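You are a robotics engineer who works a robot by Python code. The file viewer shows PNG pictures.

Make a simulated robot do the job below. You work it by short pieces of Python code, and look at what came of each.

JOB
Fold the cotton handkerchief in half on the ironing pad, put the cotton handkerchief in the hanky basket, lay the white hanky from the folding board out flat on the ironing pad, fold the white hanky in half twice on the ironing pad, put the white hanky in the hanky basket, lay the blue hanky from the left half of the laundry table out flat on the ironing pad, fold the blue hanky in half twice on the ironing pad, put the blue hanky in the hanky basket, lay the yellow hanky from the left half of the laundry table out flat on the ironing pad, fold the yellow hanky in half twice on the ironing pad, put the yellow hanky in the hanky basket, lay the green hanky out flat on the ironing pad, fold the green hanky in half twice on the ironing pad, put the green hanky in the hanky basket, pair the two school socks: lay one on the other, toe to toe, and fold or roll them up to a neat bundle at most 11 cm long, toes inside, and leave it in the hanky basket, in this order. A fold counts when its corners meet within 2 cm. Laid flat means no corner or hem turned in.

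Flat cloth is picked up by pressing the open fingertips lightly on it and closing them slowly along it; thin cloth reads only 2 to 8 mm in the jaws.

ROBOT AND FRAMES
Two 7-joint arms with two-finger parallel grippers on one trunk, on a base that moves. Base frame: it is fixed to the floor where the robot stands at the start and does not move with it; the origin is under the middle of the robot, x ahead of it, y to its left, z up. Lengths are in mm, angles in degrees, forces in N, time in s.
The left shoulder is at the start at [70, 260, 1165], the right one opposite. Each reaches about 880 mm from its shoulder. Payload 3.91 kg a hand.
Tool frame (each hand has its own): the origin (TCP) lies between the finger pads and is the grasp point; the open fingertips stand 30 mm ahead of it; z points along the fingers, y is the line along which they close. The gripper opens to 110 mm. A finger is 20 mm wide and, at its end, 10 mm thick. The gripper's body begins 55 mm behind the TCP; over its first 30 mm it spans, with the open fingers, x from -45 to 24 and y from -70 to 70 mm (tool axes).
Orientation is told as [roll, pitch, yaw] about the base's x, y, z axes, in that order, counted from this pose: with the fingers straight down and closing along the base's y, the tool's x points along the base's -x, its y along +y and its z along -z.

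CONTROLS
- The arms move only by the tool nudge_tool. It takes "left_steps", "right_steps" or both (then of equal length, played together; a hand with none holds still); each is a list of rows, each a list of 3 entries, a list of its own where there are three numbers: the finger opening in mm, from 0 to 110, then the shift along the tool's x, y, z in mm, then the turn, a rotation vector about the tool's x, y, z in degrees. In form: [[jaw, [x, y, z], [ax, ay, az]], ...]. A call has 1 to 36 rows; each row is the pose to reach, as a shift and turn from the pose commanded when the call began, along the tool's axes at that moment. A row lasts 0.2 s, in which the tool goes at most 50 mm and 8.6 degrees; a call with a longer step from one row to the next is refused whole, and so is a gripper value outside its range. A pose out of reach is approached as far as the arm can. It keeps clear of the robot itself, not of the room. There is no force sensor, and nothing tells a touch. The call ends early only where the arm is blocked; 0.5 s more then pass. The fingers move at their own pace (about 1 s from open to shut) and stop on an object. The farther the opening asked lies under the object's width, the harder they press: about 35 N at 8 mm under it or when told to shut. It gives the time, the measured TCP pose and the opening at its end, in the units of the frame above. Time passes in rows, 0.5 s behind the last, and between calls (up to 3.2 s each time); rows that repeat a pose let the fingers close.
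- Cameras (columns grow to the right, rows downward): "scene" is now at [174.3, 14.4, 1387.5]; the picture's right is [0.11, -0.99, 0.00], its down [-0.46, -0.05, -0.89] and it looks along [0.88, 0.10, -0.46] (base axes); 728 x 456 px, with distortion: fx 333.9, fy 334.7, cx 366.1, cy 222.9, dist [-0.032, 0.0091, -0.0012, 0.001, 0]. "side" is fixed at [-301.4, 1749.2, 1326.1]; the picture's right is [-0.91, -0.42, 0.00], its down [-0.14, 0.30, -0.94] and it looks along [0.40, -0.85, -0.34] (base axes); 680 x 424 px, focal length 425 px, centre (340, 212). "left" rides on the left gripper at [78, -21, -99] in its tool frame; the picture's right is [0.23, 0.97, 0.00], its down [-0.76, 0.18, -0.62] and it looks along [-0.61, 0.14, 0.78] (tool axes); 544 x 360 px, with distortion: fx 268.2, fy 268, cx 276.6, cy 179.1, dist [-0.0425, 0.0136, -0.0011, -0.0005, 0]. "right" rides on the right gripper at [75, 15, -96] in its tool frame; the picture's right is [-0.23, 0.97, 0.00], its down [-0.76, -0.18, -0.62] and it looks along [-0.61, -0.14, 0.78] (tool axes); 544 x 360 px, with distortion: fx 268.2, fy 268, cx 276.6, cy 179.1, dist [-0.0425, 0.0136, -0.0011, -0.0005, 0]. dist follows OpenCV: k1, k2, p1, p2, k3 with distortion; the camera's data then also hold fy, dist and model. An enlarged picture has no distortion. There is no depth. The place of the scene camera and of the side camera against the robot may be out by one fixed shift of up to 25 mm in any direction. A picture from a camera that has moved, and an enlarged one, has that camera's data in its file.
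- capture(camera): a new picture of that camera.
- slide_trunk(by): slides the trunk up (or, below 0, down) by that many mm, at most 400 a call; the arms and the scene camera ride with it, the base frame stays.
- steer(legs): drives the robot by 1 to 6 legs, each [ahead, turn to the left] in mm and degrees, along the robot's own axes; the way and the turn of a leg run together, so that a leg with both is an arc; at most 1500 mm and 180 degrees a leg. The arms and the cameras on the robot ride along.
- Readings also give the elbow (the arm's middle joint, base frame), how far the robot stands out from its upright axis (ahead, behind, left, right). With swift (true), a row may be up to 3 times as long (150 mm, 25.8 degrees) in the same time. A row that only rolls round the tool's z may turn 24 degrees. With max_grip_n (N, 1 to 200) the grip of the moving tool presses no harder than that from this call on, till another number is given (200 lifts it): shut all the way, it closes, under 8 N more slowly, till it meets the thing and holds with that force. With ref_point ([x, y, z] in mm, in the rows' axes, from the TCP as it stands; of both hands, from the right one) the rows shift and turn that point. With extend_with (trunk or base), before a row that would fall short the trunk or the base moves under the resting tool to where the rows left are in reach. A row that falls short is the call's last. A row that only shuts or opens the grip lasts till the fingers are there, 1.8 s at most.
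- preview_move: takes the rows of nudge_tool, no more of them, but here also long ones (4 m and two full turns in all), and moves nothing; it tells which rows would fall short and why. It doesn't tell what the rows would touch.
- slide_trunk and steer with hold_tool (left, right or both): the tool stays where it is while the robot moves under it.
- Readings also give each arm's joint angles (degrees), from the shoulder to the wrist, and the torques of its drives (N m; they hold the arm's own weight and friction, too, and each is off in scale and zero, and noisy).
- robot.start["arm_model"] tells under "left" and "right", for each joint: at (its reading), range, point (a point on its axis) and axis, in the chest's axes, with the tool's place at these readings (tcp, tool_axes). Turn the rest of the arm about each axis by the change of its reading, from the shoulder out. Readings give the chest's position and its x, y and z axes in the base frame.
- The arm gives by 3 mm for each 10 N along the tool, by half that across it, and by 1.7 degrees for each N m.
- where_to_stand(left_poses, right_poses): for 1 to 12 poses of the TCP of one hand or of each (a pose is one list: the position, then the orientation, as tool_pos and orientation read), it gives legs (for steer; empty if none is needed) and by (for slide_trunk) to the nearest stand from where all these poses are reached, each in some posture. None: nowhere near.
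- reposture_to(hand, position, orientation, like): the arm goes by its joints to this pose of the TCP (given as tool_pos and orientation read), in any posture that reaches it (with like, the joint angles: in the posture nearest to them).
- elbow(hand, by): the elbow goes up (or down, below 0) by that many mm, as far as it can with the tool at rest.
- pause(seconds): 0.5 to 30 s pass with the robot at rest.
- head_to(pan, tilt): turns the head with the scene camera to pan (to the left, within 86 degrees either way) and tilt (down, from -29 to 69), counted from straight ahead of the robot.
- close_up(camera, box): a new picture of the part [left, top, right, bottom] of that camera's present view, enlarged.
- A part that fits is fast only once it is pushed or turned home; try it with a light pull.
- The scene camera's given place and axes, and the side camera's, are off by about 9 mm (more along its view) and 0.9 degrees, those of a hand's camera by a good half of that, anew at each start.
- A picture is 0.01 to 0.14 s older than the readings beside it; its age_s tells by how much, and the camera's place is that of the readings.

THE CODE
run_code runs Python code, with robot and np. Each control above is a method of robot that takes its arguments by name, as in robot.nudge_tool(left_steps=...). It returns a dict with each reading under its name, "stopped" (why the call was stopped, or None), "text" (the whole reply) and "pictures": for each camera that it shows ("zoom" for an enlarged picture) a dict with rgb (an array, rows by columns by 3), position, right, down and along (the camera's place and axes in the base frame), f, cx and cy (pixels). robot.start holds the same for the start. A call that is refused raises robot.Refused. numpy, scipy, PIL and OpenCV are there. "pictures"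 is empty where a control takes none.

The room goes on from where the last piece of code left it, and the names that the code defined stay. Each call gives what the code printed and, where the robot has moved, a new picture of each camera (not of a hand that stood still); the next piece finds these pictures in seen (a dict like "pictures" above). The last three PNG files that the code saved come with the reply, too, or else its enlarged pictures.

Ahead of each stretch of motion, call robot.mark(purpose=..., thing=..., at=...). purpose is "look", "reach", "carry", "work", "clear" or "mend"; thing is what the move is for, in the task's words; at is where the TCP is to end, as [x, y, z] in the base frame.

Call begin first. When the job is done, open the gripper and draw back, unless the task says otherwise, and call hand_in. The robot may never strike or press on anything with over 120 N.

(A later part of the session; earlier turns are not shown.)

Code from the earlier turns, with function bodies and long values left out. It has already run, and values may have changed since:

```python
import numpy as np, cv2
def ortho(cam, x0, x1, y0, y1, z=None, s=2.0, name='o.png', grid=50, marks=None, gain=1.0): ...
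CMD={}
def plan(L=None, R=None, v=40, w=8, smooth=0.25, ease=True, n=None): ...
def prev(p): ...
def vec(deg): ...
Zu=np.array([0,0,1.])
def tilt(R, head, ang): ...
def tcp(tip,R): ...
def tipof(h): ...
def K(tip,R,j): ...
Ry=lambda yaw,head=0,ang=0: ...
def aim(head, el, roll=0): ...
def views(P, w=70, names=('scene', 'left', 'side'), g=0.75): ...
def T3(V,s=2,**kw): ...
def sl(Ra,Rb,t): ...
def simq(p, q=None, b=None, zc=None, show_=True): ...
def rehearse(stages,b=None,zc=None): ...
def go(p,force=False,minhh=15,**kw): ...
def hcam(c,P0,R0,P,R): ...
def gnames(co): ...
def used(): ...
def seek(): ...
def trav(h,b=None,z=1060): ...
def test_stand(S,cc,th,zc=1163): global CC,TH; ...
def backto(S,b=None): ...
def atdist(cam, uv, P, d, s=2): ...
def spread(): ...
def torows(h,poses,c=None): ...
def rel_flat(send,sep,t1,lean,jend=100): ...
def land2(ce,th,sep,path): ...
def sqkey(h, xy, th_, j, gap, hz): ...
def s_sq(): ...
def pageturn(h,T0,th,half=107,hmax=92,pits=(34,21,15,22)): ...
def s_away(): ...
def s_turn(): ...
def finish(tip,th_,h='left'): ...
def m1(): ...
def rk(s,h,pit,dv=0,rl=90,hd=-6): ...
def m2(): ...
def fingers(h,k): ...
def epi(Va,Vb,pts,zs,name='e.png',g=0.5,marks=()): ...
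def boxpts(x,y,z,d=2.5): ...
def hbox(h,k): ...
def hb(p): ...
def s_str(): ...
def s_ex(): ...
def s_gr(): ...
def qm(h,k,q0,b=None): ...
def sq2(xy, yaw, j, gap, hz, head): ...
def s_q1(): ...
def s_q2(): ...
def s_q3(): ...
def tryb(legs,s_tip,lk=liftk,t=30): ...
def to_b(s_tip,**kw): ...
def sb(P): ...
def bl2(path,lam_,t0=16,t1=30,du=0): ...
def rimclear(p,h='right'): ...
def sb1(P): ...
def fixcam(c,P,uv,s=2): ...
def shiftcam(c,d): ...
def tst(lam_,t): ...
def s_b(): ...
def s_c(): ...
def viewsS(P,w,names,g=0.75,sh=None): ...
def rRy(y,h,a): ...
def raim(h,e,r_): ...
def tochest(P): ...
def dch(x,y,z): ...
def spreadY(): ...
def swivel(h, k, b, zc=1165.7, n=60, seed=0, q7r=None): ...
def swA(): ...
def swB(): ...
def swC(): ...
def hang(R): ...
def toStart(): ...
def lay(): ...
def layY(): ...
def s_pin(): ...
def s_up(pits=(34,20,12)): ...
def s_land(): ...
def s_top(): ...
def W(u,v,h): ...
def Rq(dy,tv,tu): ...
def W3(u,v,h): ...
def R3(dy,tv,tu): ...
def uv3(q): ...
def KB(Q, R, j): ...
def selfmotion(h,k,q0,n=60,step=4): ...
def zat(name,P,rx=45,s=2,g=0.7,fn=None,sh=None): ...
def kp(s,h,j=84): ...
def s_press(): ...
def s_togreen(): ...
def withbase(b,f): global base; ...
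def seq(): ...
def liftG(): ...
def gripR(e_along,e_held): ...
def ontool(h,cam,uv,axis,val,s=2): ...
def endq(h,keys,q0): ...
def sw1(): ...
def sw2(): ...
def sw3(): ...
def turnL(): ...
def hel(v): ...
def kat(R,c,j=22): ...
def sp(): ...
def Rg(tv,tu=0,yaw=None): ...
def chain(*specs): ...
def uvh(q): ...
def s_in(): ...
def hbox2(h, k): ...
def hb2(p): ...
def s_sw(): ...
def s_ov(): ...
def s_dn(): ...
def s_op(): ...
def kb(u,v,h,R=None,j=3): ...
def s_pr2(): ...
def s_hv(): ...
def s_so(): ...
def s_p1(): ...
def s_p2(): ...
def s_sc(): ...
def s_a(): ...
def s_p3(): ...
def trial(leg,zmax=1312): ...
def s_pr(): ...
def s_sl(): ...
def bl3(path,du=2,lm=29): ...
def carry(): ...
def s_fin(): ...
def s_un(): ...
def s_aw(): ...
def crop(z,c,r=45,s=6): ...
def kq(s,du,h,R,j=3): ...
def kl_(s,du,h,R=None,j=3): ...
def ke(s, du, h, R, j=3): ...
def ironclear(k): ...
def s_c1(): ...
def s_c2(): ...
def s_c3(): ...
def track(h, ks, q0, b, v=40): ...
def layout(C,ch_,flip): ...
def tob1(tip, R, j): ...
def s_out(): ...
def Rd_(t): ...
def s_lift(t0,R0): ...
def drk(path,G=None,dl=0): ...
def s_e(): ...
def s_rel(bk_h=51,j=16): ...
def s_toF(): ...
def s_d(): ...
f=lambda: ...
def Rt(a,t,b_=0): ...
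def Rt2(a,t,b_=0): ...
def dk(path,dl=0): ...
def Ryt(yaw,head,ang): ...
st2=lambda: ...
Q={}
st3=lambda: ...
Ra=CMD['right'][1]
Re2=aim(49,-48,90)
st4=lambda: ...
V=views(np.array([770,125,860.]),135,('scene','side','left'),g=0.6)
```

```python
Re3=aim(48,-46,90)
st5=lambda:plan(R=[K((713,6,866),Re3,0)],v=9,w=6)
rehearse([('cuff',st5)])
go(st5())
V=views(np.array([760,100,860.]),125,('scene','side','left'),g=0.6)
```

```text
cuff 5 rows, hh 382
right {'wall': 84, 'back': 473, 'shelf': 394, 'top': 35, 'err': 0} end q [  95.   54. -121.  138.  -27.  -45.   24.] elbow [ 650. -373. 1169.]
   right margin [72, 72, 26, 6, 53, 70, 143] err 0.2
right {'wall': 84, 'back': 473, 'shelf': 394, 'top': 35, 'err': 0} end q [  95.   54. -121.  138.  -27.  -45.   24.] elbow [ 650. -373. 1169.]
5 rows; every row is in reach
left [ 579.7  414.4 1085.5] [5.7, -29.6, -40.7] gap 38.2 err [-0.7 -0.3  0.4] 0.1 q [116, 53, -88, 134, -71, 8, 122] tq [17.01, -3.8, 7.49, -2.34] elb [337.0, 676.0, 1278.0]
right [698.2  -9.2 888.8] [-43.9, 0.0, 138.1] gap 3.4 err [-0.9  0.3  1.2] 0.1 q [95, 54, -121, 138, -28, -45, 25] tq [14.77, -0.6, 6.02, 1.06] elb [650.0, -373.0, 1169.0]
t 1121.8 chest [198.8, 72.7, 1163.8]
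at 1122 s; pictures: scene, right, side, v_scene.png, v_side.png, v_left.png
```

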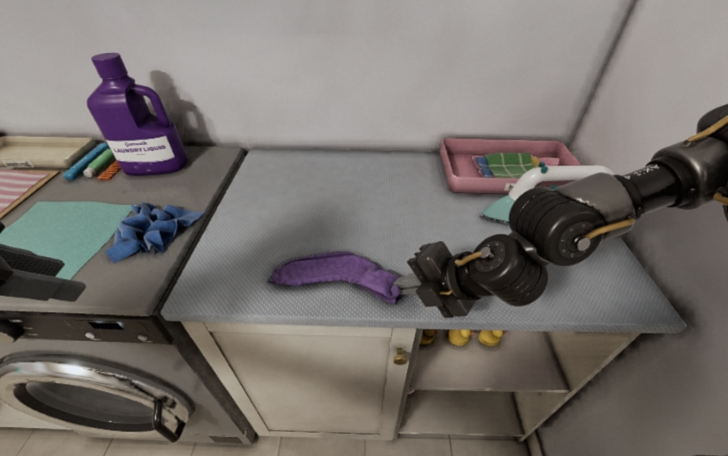

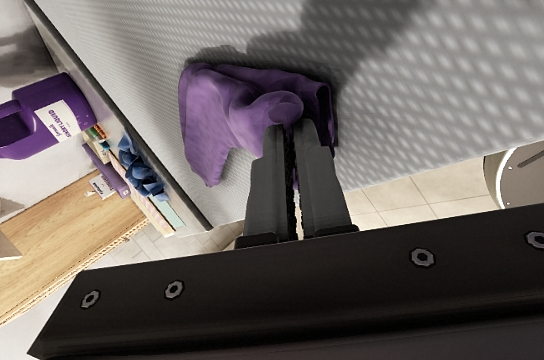

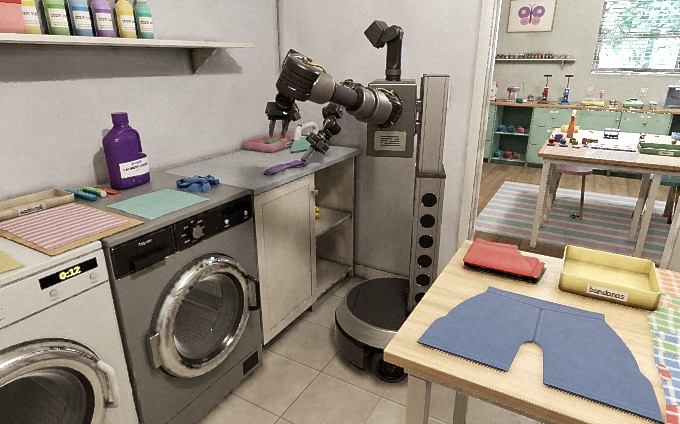

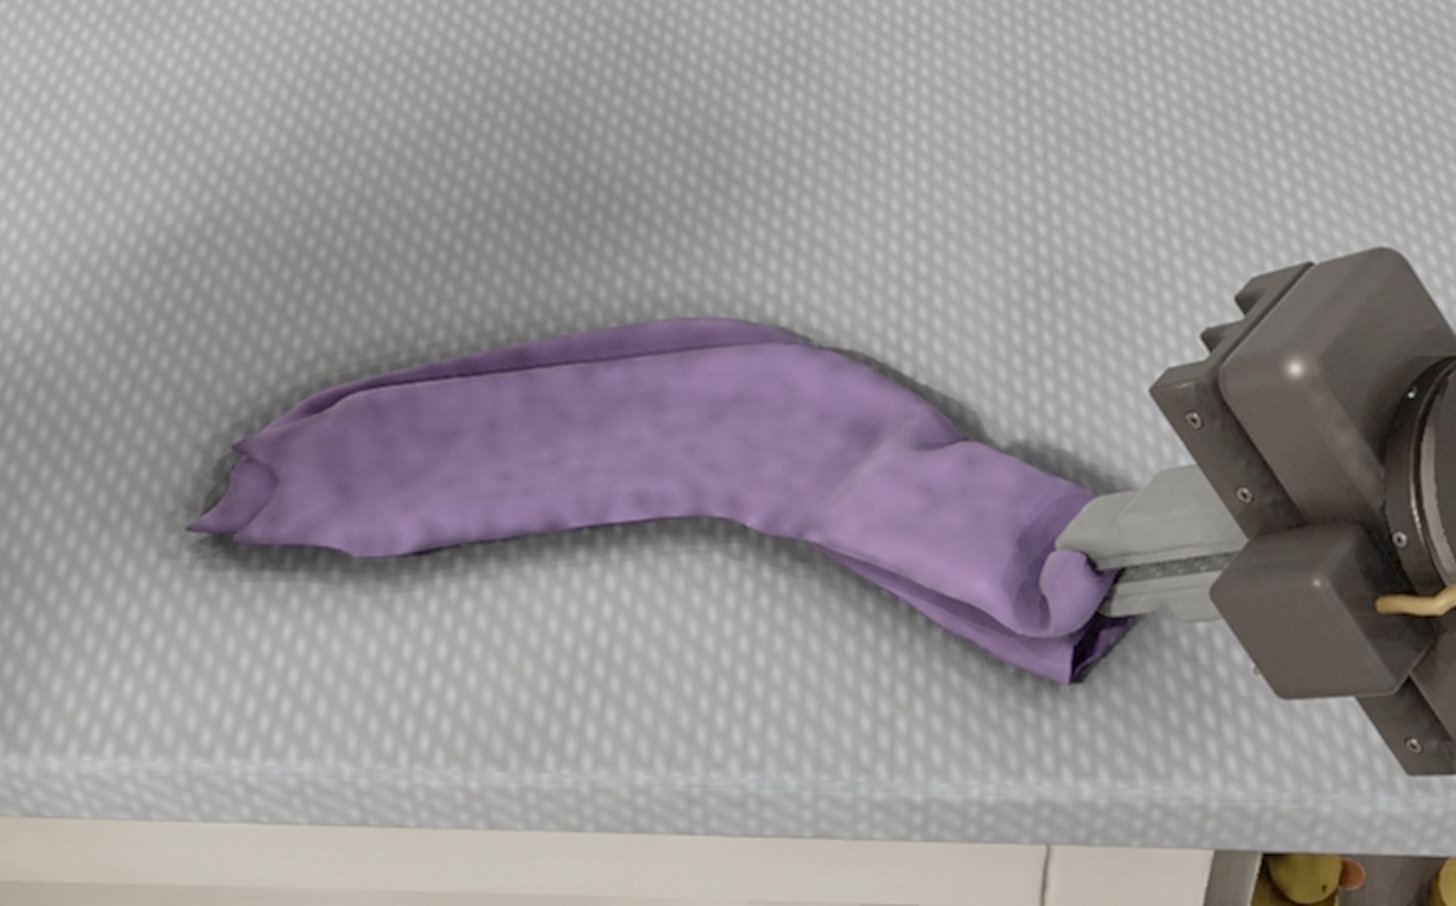

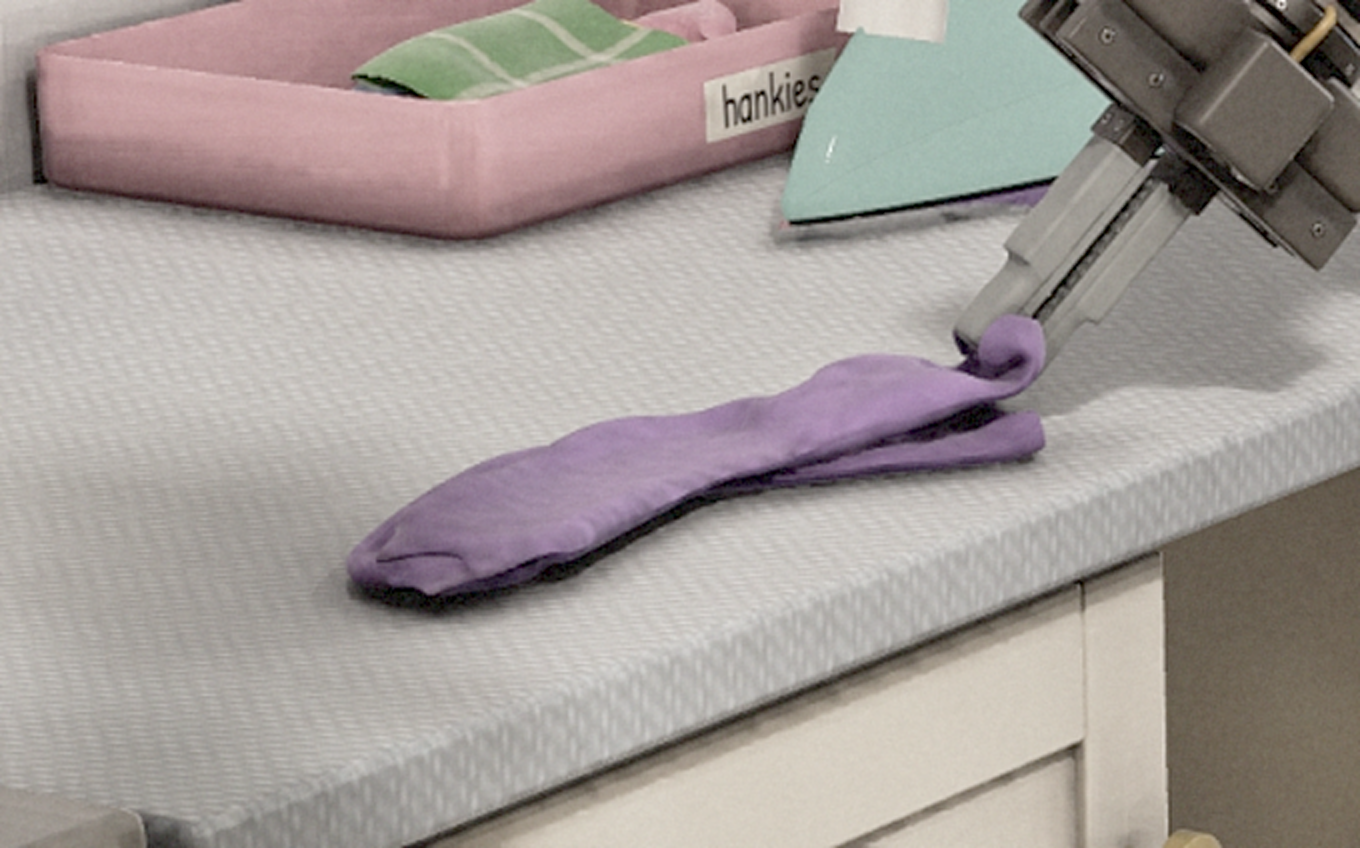

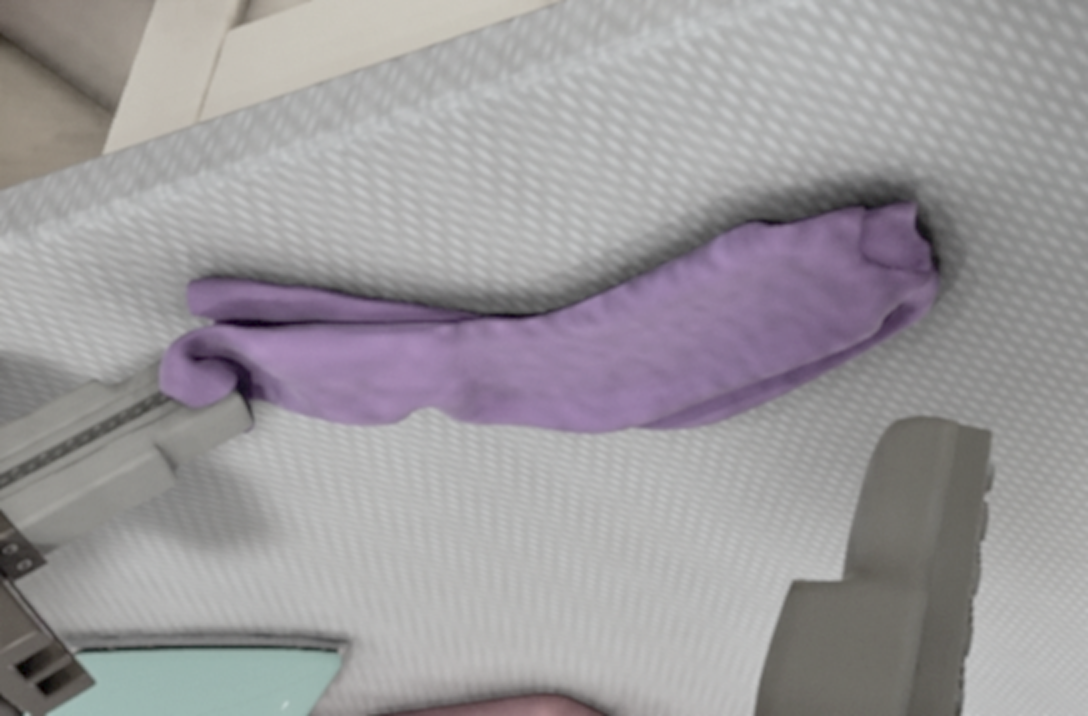

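```python
raw=ortho(V['scene'],660,860,-40,290,z=853,s=4,name='o.png',grid=50,gain=1.25)
Z=views(np.array([773,228,853.]),42,('scene','left'),g=0.5)
Zs=zat('side',np.array([773,228,853.]),42,fn='_s.png',g=0.5) if False else None
```

```text
at 1122 s; pictures: o.png, v_scene.png, v_left.png
```

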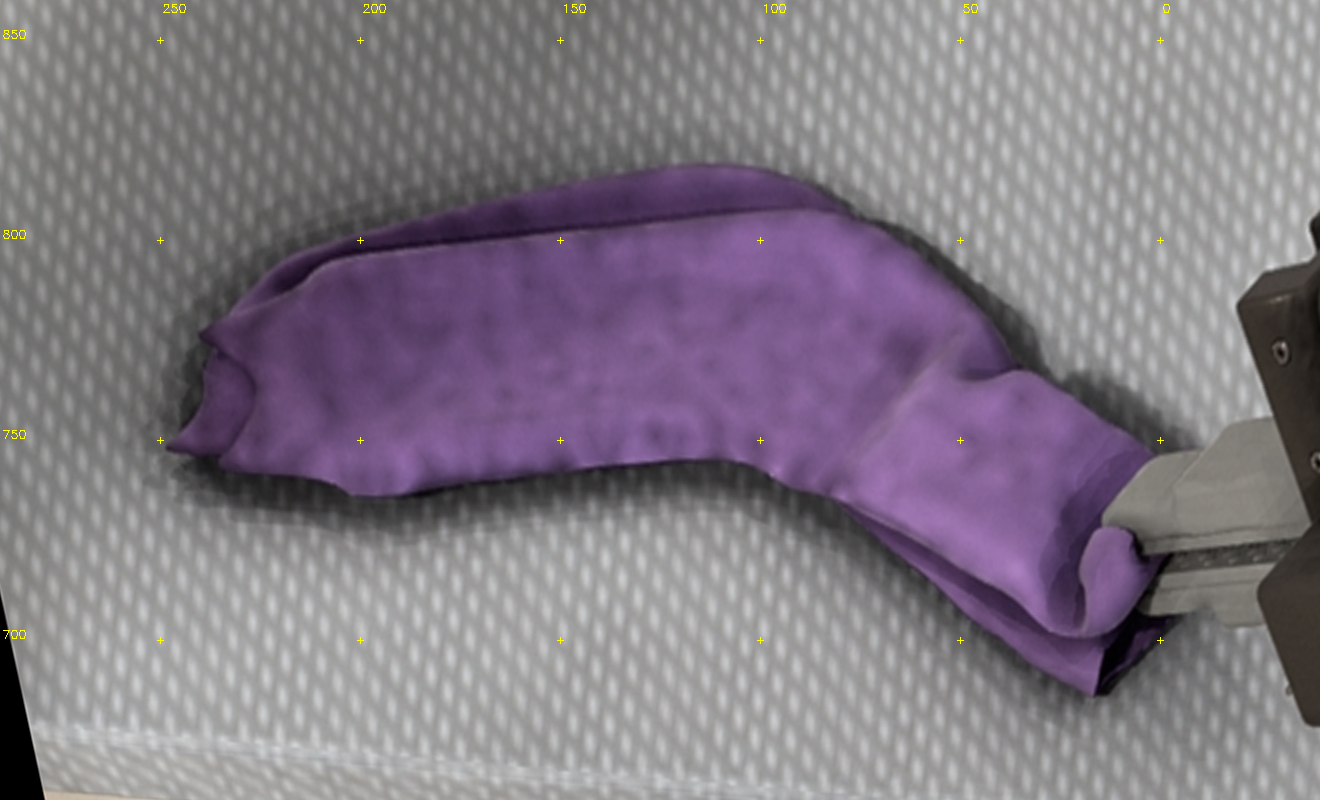

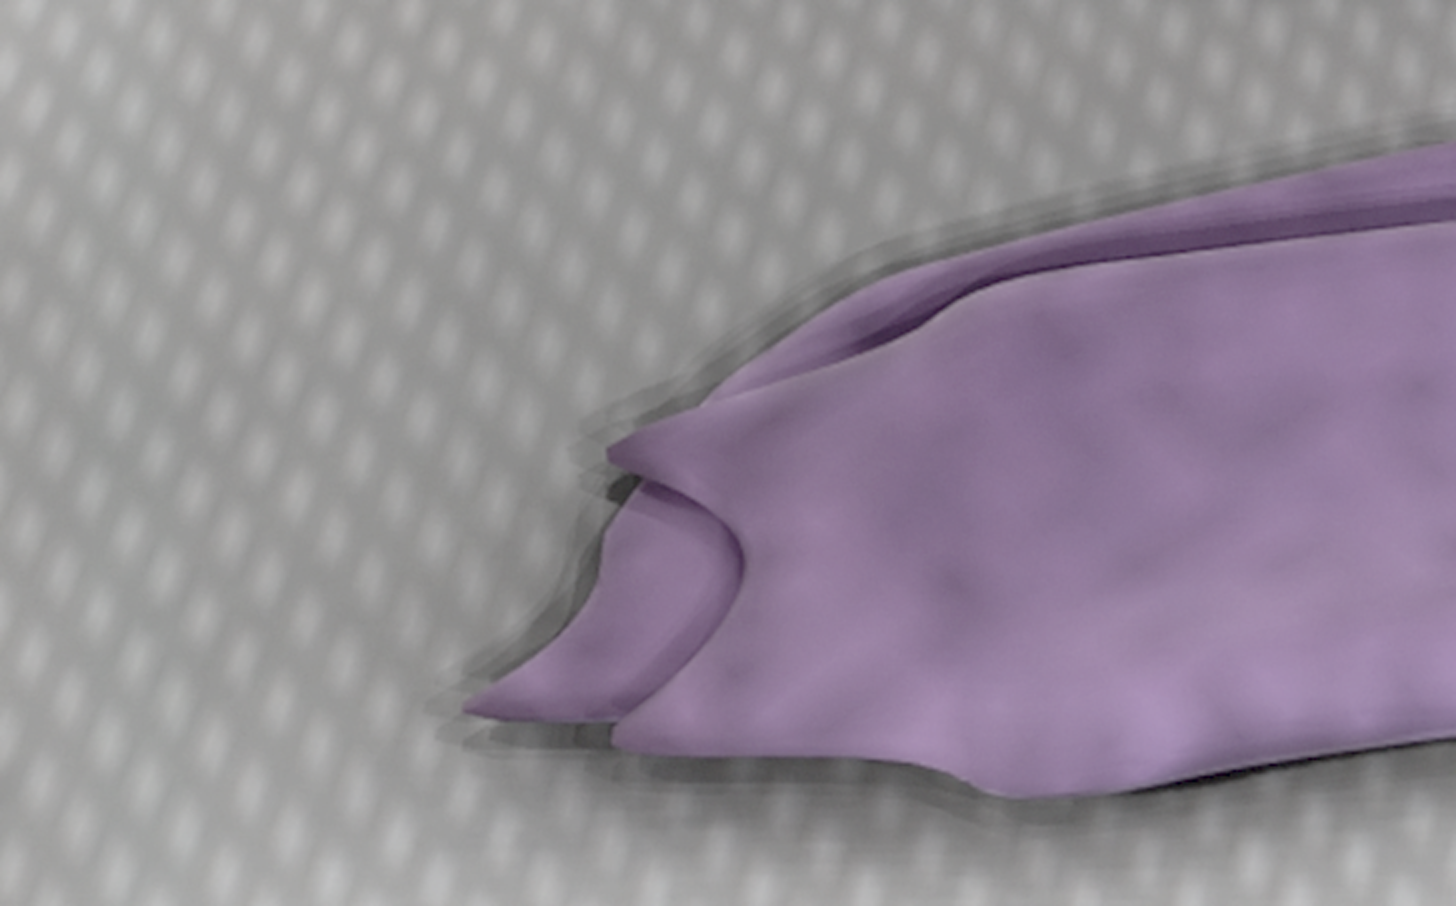

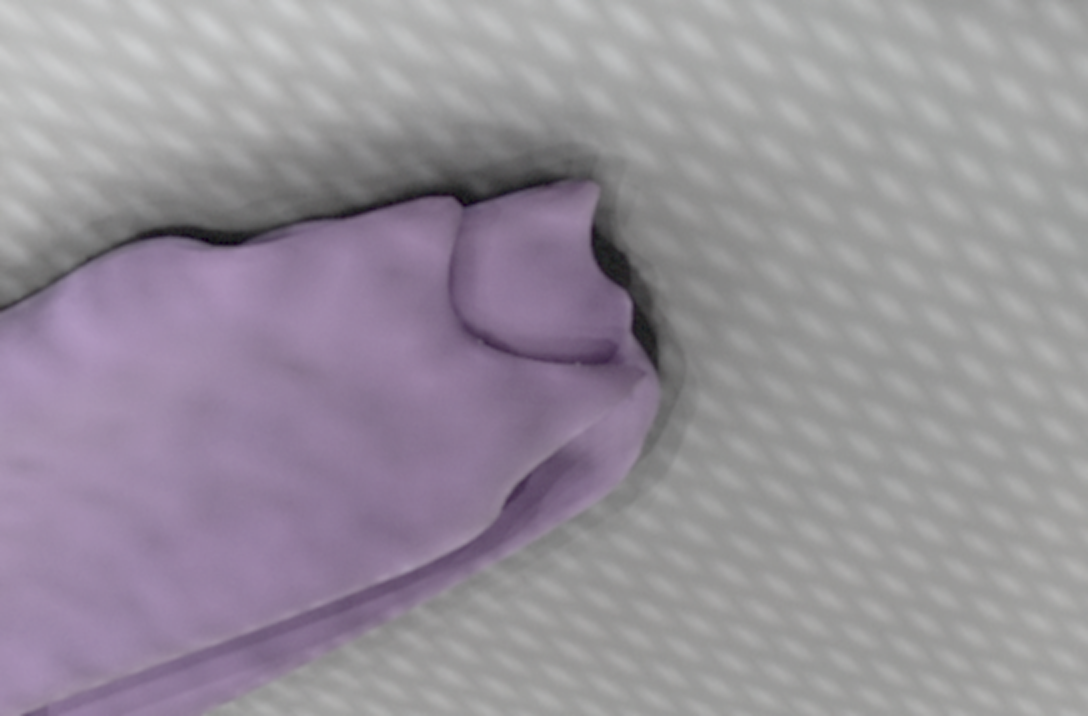

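```python
fh=97
def s_rel2(j=17):
    P,R=CMD['right'];n=R[:,1]*np.sign(R[2,1]);P1=P+n*(j/2-1.7);bk=-vec(48)
    return {'right':[(P1,R,j),(P1+bk*5+Zu*1,R,j),(P1+bk*13+Zu*5,R,j),(P1+bk*22+Zu*16,R,j),(P1+bk*26+Zu*34,R,j)]}
Rt1=Ry(fh+90,fh+180,5);tT=np.array([763.5,227.5,842.8])
def s_toT():
    R0_=CMD['right'][1]
    return plan(R=[K((715,40,945),sl(R0_,Rt1,0.3),30),K((755,175,935),sl(R0_,Rt1,0.85),45),K(tT+Zu*45,Rt1,45)],v=42,w=8.3)
def fp(y): return np.array([763.5+(227.5-y)*0.123,y,0.])
def Rl(a,hd=fh): return tilt(Ry(hd+90),hd,a)
def s_f1(): return plan(R=[K(fp(205)+Zu*843,Rt1,0),K(fp(201)+Zu*865,Rl(8),0),K(fp(184)+Zu*880,Rl(25),0),K(fp(164)+Zu*877,Rl(40),0),K(fp(152)+Zu*866,Rl(48),0)],v=12)
rehearse([('rel',s_rel2),('toT',s_toT),('down',lambda:plan(R=[K(tT,Rt1,45)],v=22)),('f1',s_f1)]);_=prev(chain(s_rel2,s_toT))
```

```text
rel 5 rows, hh 394
right {'wall': 71, 'back': 485, 'shelf': 403, 'top': 39, 'err': 0} end q [ 113.   52. -139.  144.  -22.  -43.   30.] elbow [ 643. -369. 1242.]
   right margin [57, 75, 8, 0, 53, 70, 142] err 0.5
toT 10 rows, hh 161
right {'wall': 117, 'back': 383, 'shelf': 287, 'top': 89, 'err': 0} end q [ 114.  -17. -143.   69.  -43.   42.   10.] elbow [ 624.   56. 1286.]
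   right margin [43, 6, 4, 2, 41, 73, 132] err 0.4
down 4 rows, hh 164
right {'wall': 399, 'back': 383, 'shelf': 335, 'top': 77, 'err': 0} end q [ 109.  -18. -145.   67.  -42.   39.   10.] elbow [ 631.   62. 1254.]
   right margin [57, 5, 2, 65, 41, 74, 162] err 0.3
f1 12 rows, hh 178
right {'wall': 224, 'back': 346, 'shelf': 262, 'top': 27, 'err': 0} end q [ 101.   31. -133.   97.   -4.   16.   -8.] elbow [ 705. -238. 1207.]
   right margin [58, 6, 2, 46, 42, 77, 162] err 0.2
15 rows; every row is in reach
at 1122 s; pictures: scene, side
```

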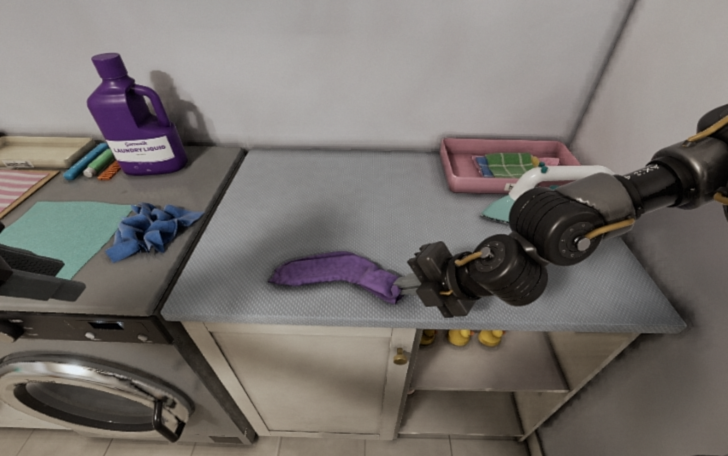

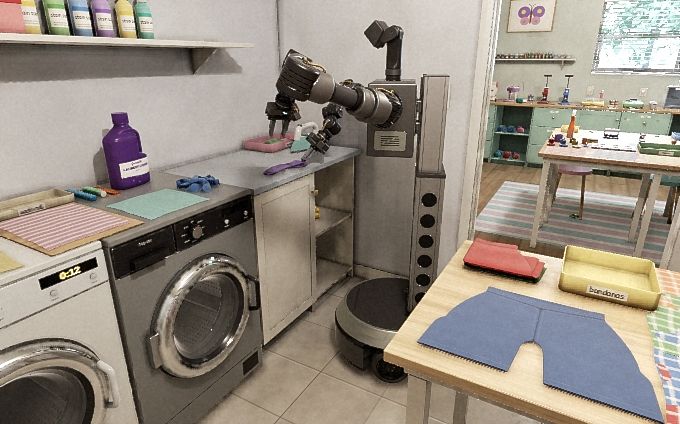

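```python
Rt1=Ry(fh+90,fh+180,4);tT=np.array([763.5,227.5,842.0])
robot.mark(purpose='clear',thing='school sock (the far one)',at=[float(x) for x in s_rel2()['right'][-1][0].round(0)])
go(s_rel2())
robot.mark(purpose='reach',thing='toes of both school socks',at=[float(x) for x in tcp(tT,Rt1).round(0)])
go(s_toT())
V=views(np.array([765,120,852.]),135,('scene','side','right'),g=0.6)
```

```text
right {'wall': 71, 'back': 485, 'shelf': 403, 'top': 39, 'err': 0} end q [ 113.   52. -139.  144.  -22.  -43.   30.] elbow [ 643. -369. 1242.]
5 rows; every row is in reach
left [ 579.1  414.5 1085.9] [5.7, -29.6, -40.7] gap 38.2 err [-1.3 -0.2  0.8] 0.1 q [117, 53, -88, 134, -71, 8, 122] tq [15.82, -3.36, 5.78, -1.81] elb [337.0, 676.0, 1278.0]
right [684.4 -25.4 927.2] [-44.2, -0.1, 137.8] gap 17.3 err [-0.5 -0.2  0.9] 0.3 q [118, 49, -147, 144, -13, -44, 27] tq [14.56, -5.3, 5.01, 0.51] elb [646.0, -356.0, 1263.0]
t 1123.5 chest [198.3, 72.8, 1163.8]
right {'wall': 129, 'back': 382, 'shelf': 298, 'top': 89, 'err': 0} end q [ 116.  -17. -147.   71.  -36.   42.   14.] elbow [ 621.   56. 1294.]
10 rows; every row is in reach
left [ 579.4  414.3 1085.6] [5.7, -29.6, -40.8] gap 38.2 err [-1.  -0.4  0.5] 0.1 q [117, 53, -88, 134, -71, 8, 122] tq [16.13, -2.87, 7.77, -2.42] elb [337.0, 675.0, 1278.0]
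right [761.4 229.5 918.3] [4.0, 0.1, -173.0] gap 45.1 err [-1.8 -0.1  1.4] 0.1 q [108, -12, -127, 64, -63, 32, -4] tq [24.0, 3.41, 4.16, -4.24] elb [647.0, 38.0, 1258.0]
t 1126.0 chest [198.5, 72.8, 1163.3]
at 1126 s; pictures: scene, right, side, v_scene.png, v_side.png, v_right.png
```

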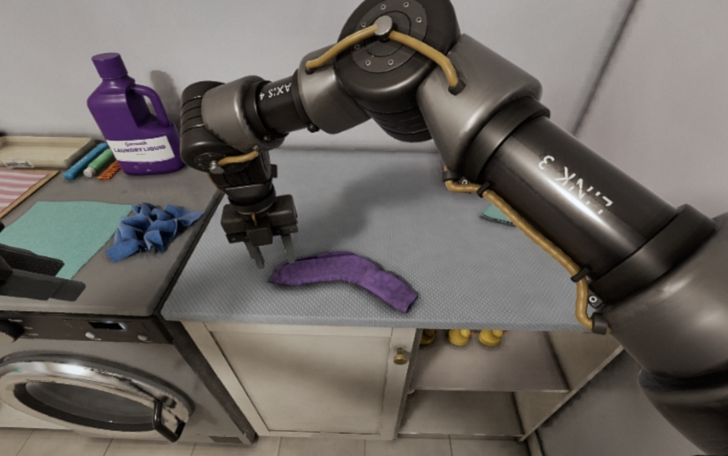

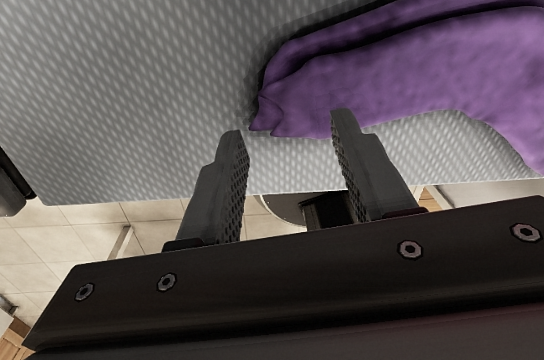

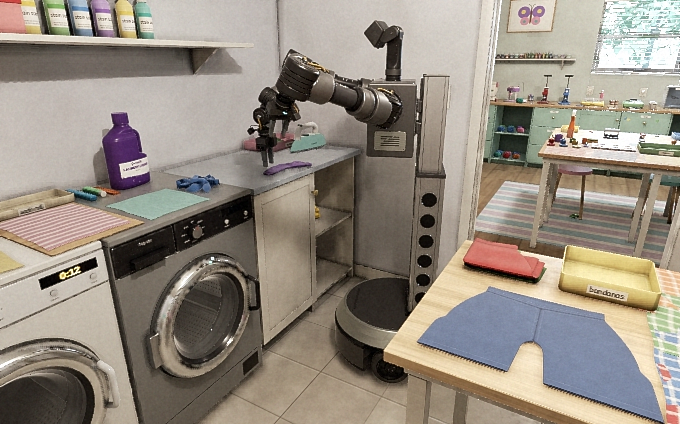

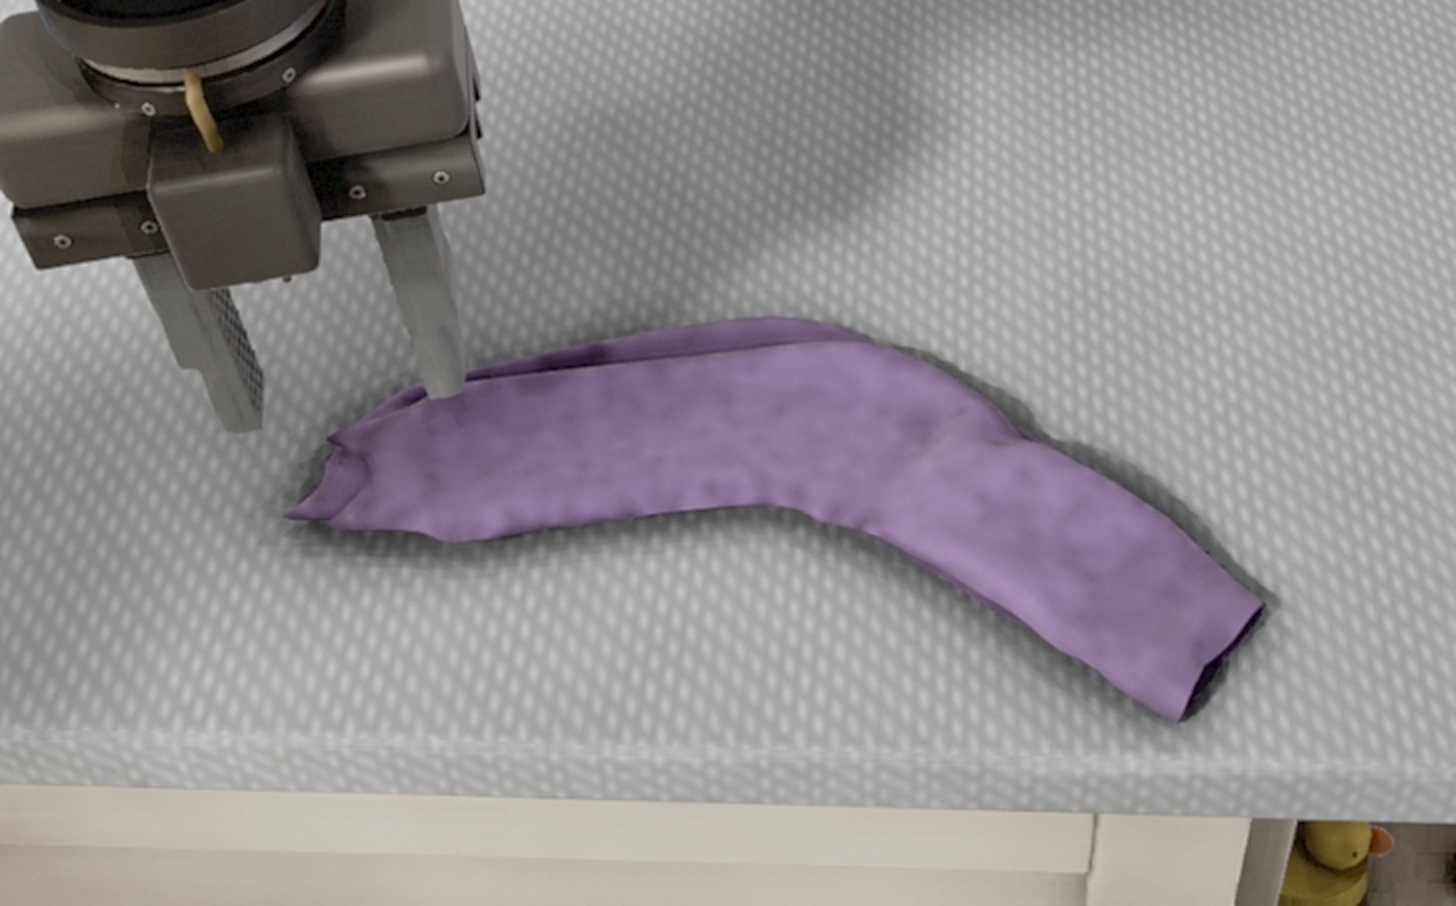

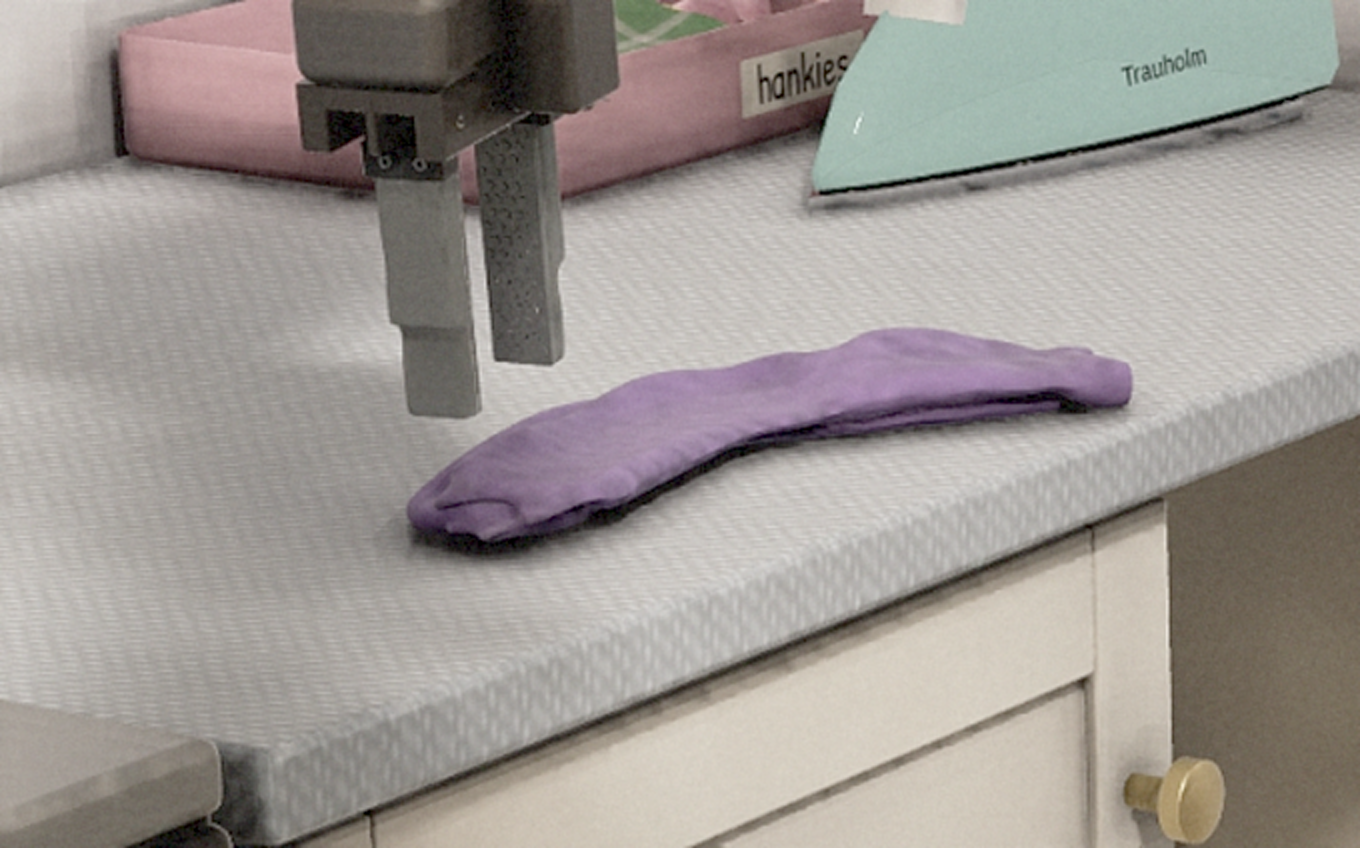

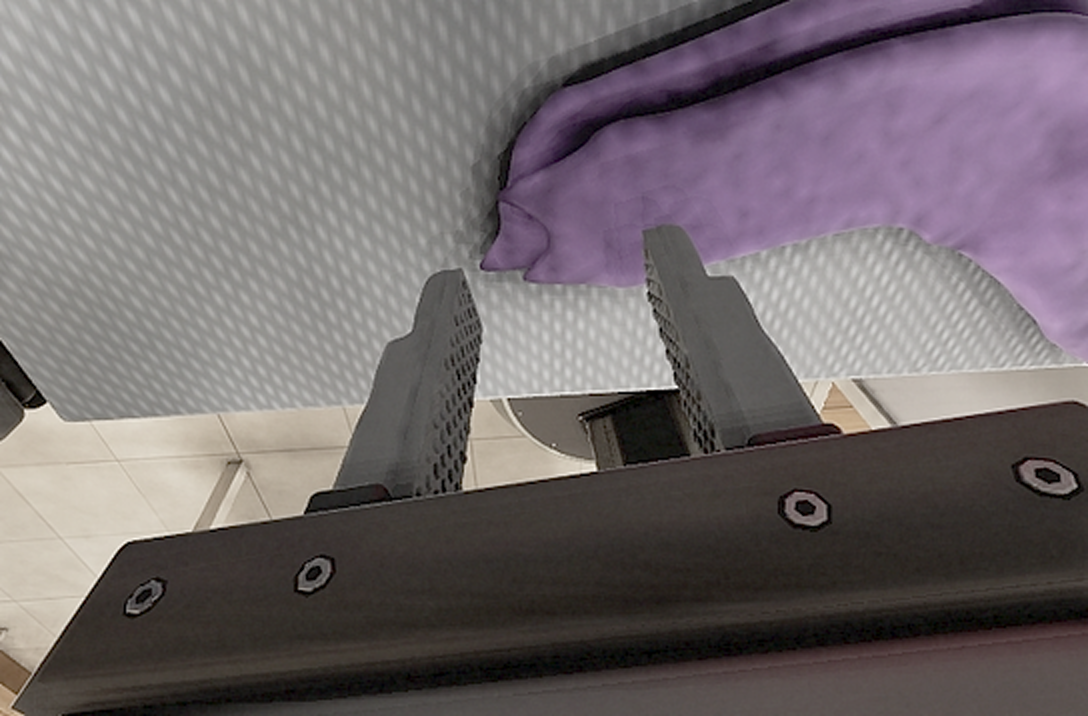

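```python
for nm,kw in[('N near horn',dict(scene=(285,518),side=(484,540),right=(481,269))),('F near horn',dict(scene=(326,526),right=(525,279))),('F far horn',dict(scene=(327,440),right=(497,195))),('F notch',dict(scene=(368,472),right=(549,238))),('F sole corner',dict(scene=(420,397),right=(605,125))),('cuff near',dict(scene=(1183,708),side=(1122,372))),('cuff far',dict(scene=(1265,604),side=(1088,350))),('instep',dict(scene=(775,505),right=(905,228)))]:
    q,e=T3(V,**kw);print(nm,q.round(0),e)
raw=ortho(V['scene'],660,860,-60,270,z=851,s=4,name='o.png',grid=50,gain=1.25)
```

```text
N near horn [750. 250. 848.] [0.8, 1.4, 1.4]
F near horn [745. 236. 851.] [0.2, 0.2]
F far horn [775. 240. 853.] [0.4, 0.4]
F notch [760. 226. 856.] [0.5, 0.5]
F sole corner [790. 211. 855.] [3.1, 3.1]
cuff near [672.   0. 852.] [1.1, 1.1]
cuff far [702. -28. 851.] [0.8, 0.8]
instep [746. 108. 851.] [0.3, 0.3]
at 1126 s; pictures: o.png
```

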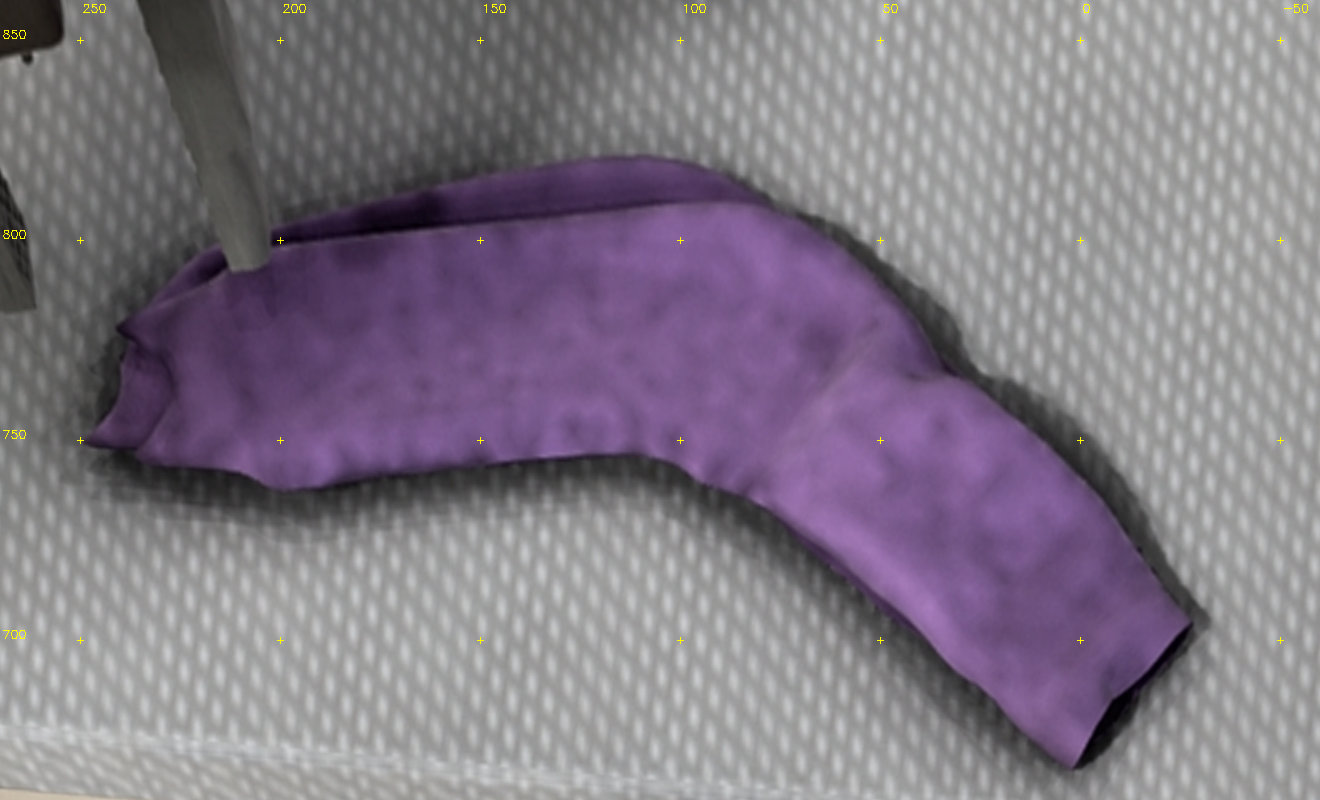

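```python
tT=np.array([766.5,229,840.9]);u_=vec(fh)
def s_dn(): return plan(R=[K(tT+Zu*12,Rt1,45),K(tT,Rt1,45)],v=20)
def s_pin():
    rows=[K(tT,Rt1,45)]
    js=[40,35,30,25,20,15,10,5,0,0]
    for j in js:
        f=(45-max(j,6))/39
        rows.append(K(tT-u_*0.85*(45-max(j,6))/2-Zu*0.3*f,Ry(fh+90,fh+180,4+3*f),j))
    return {'right':rows}
p=chain(s_dn,s_pin);simq(p)
go(p)
V=views(tipof('right')+Zu*8,52,('scene','side','right'),g=0.55)
```

```text
right margin [63, 9, 15, 59, 21, 83, 167] err 0.3
right {'wall': 392, 'back': 378, 'shelf': 326, 'top': 72, 'err': 0} end q [ 103.  -14. -132.   61.  -62.   31.   -5.] elbow [ 649.   48. 1224.]
15 rows; every row is in reach
left [ 579.   414.5 1085.8] [5.7, -29.6, -40.8] gap 38.2 err [-1.4 -0.2  0.7] 0.1 q [117, 53, -88, 134, -71, 8, 122] tq [16.33, -4.48, 7.4, -2.38] elb [337.0, 675.0, 1277.0]
right [766.9 216.5 873.1] [6.9, 0.1, -173.1] gap 5.0 err [-1.2  0.3  2.7] 0.2 q [102, -13, -128, 60, -66, 29, -7] tq [21.58, 2.11, 2.76, -3.53] elb [652.0, 44.0, 1220.0]
t 1133.9 chest [198.1, 72.9, 1163.1]
at 1134 s; pictures: scene, right, side, v_scene.png, v_side.png, v_right.png
```

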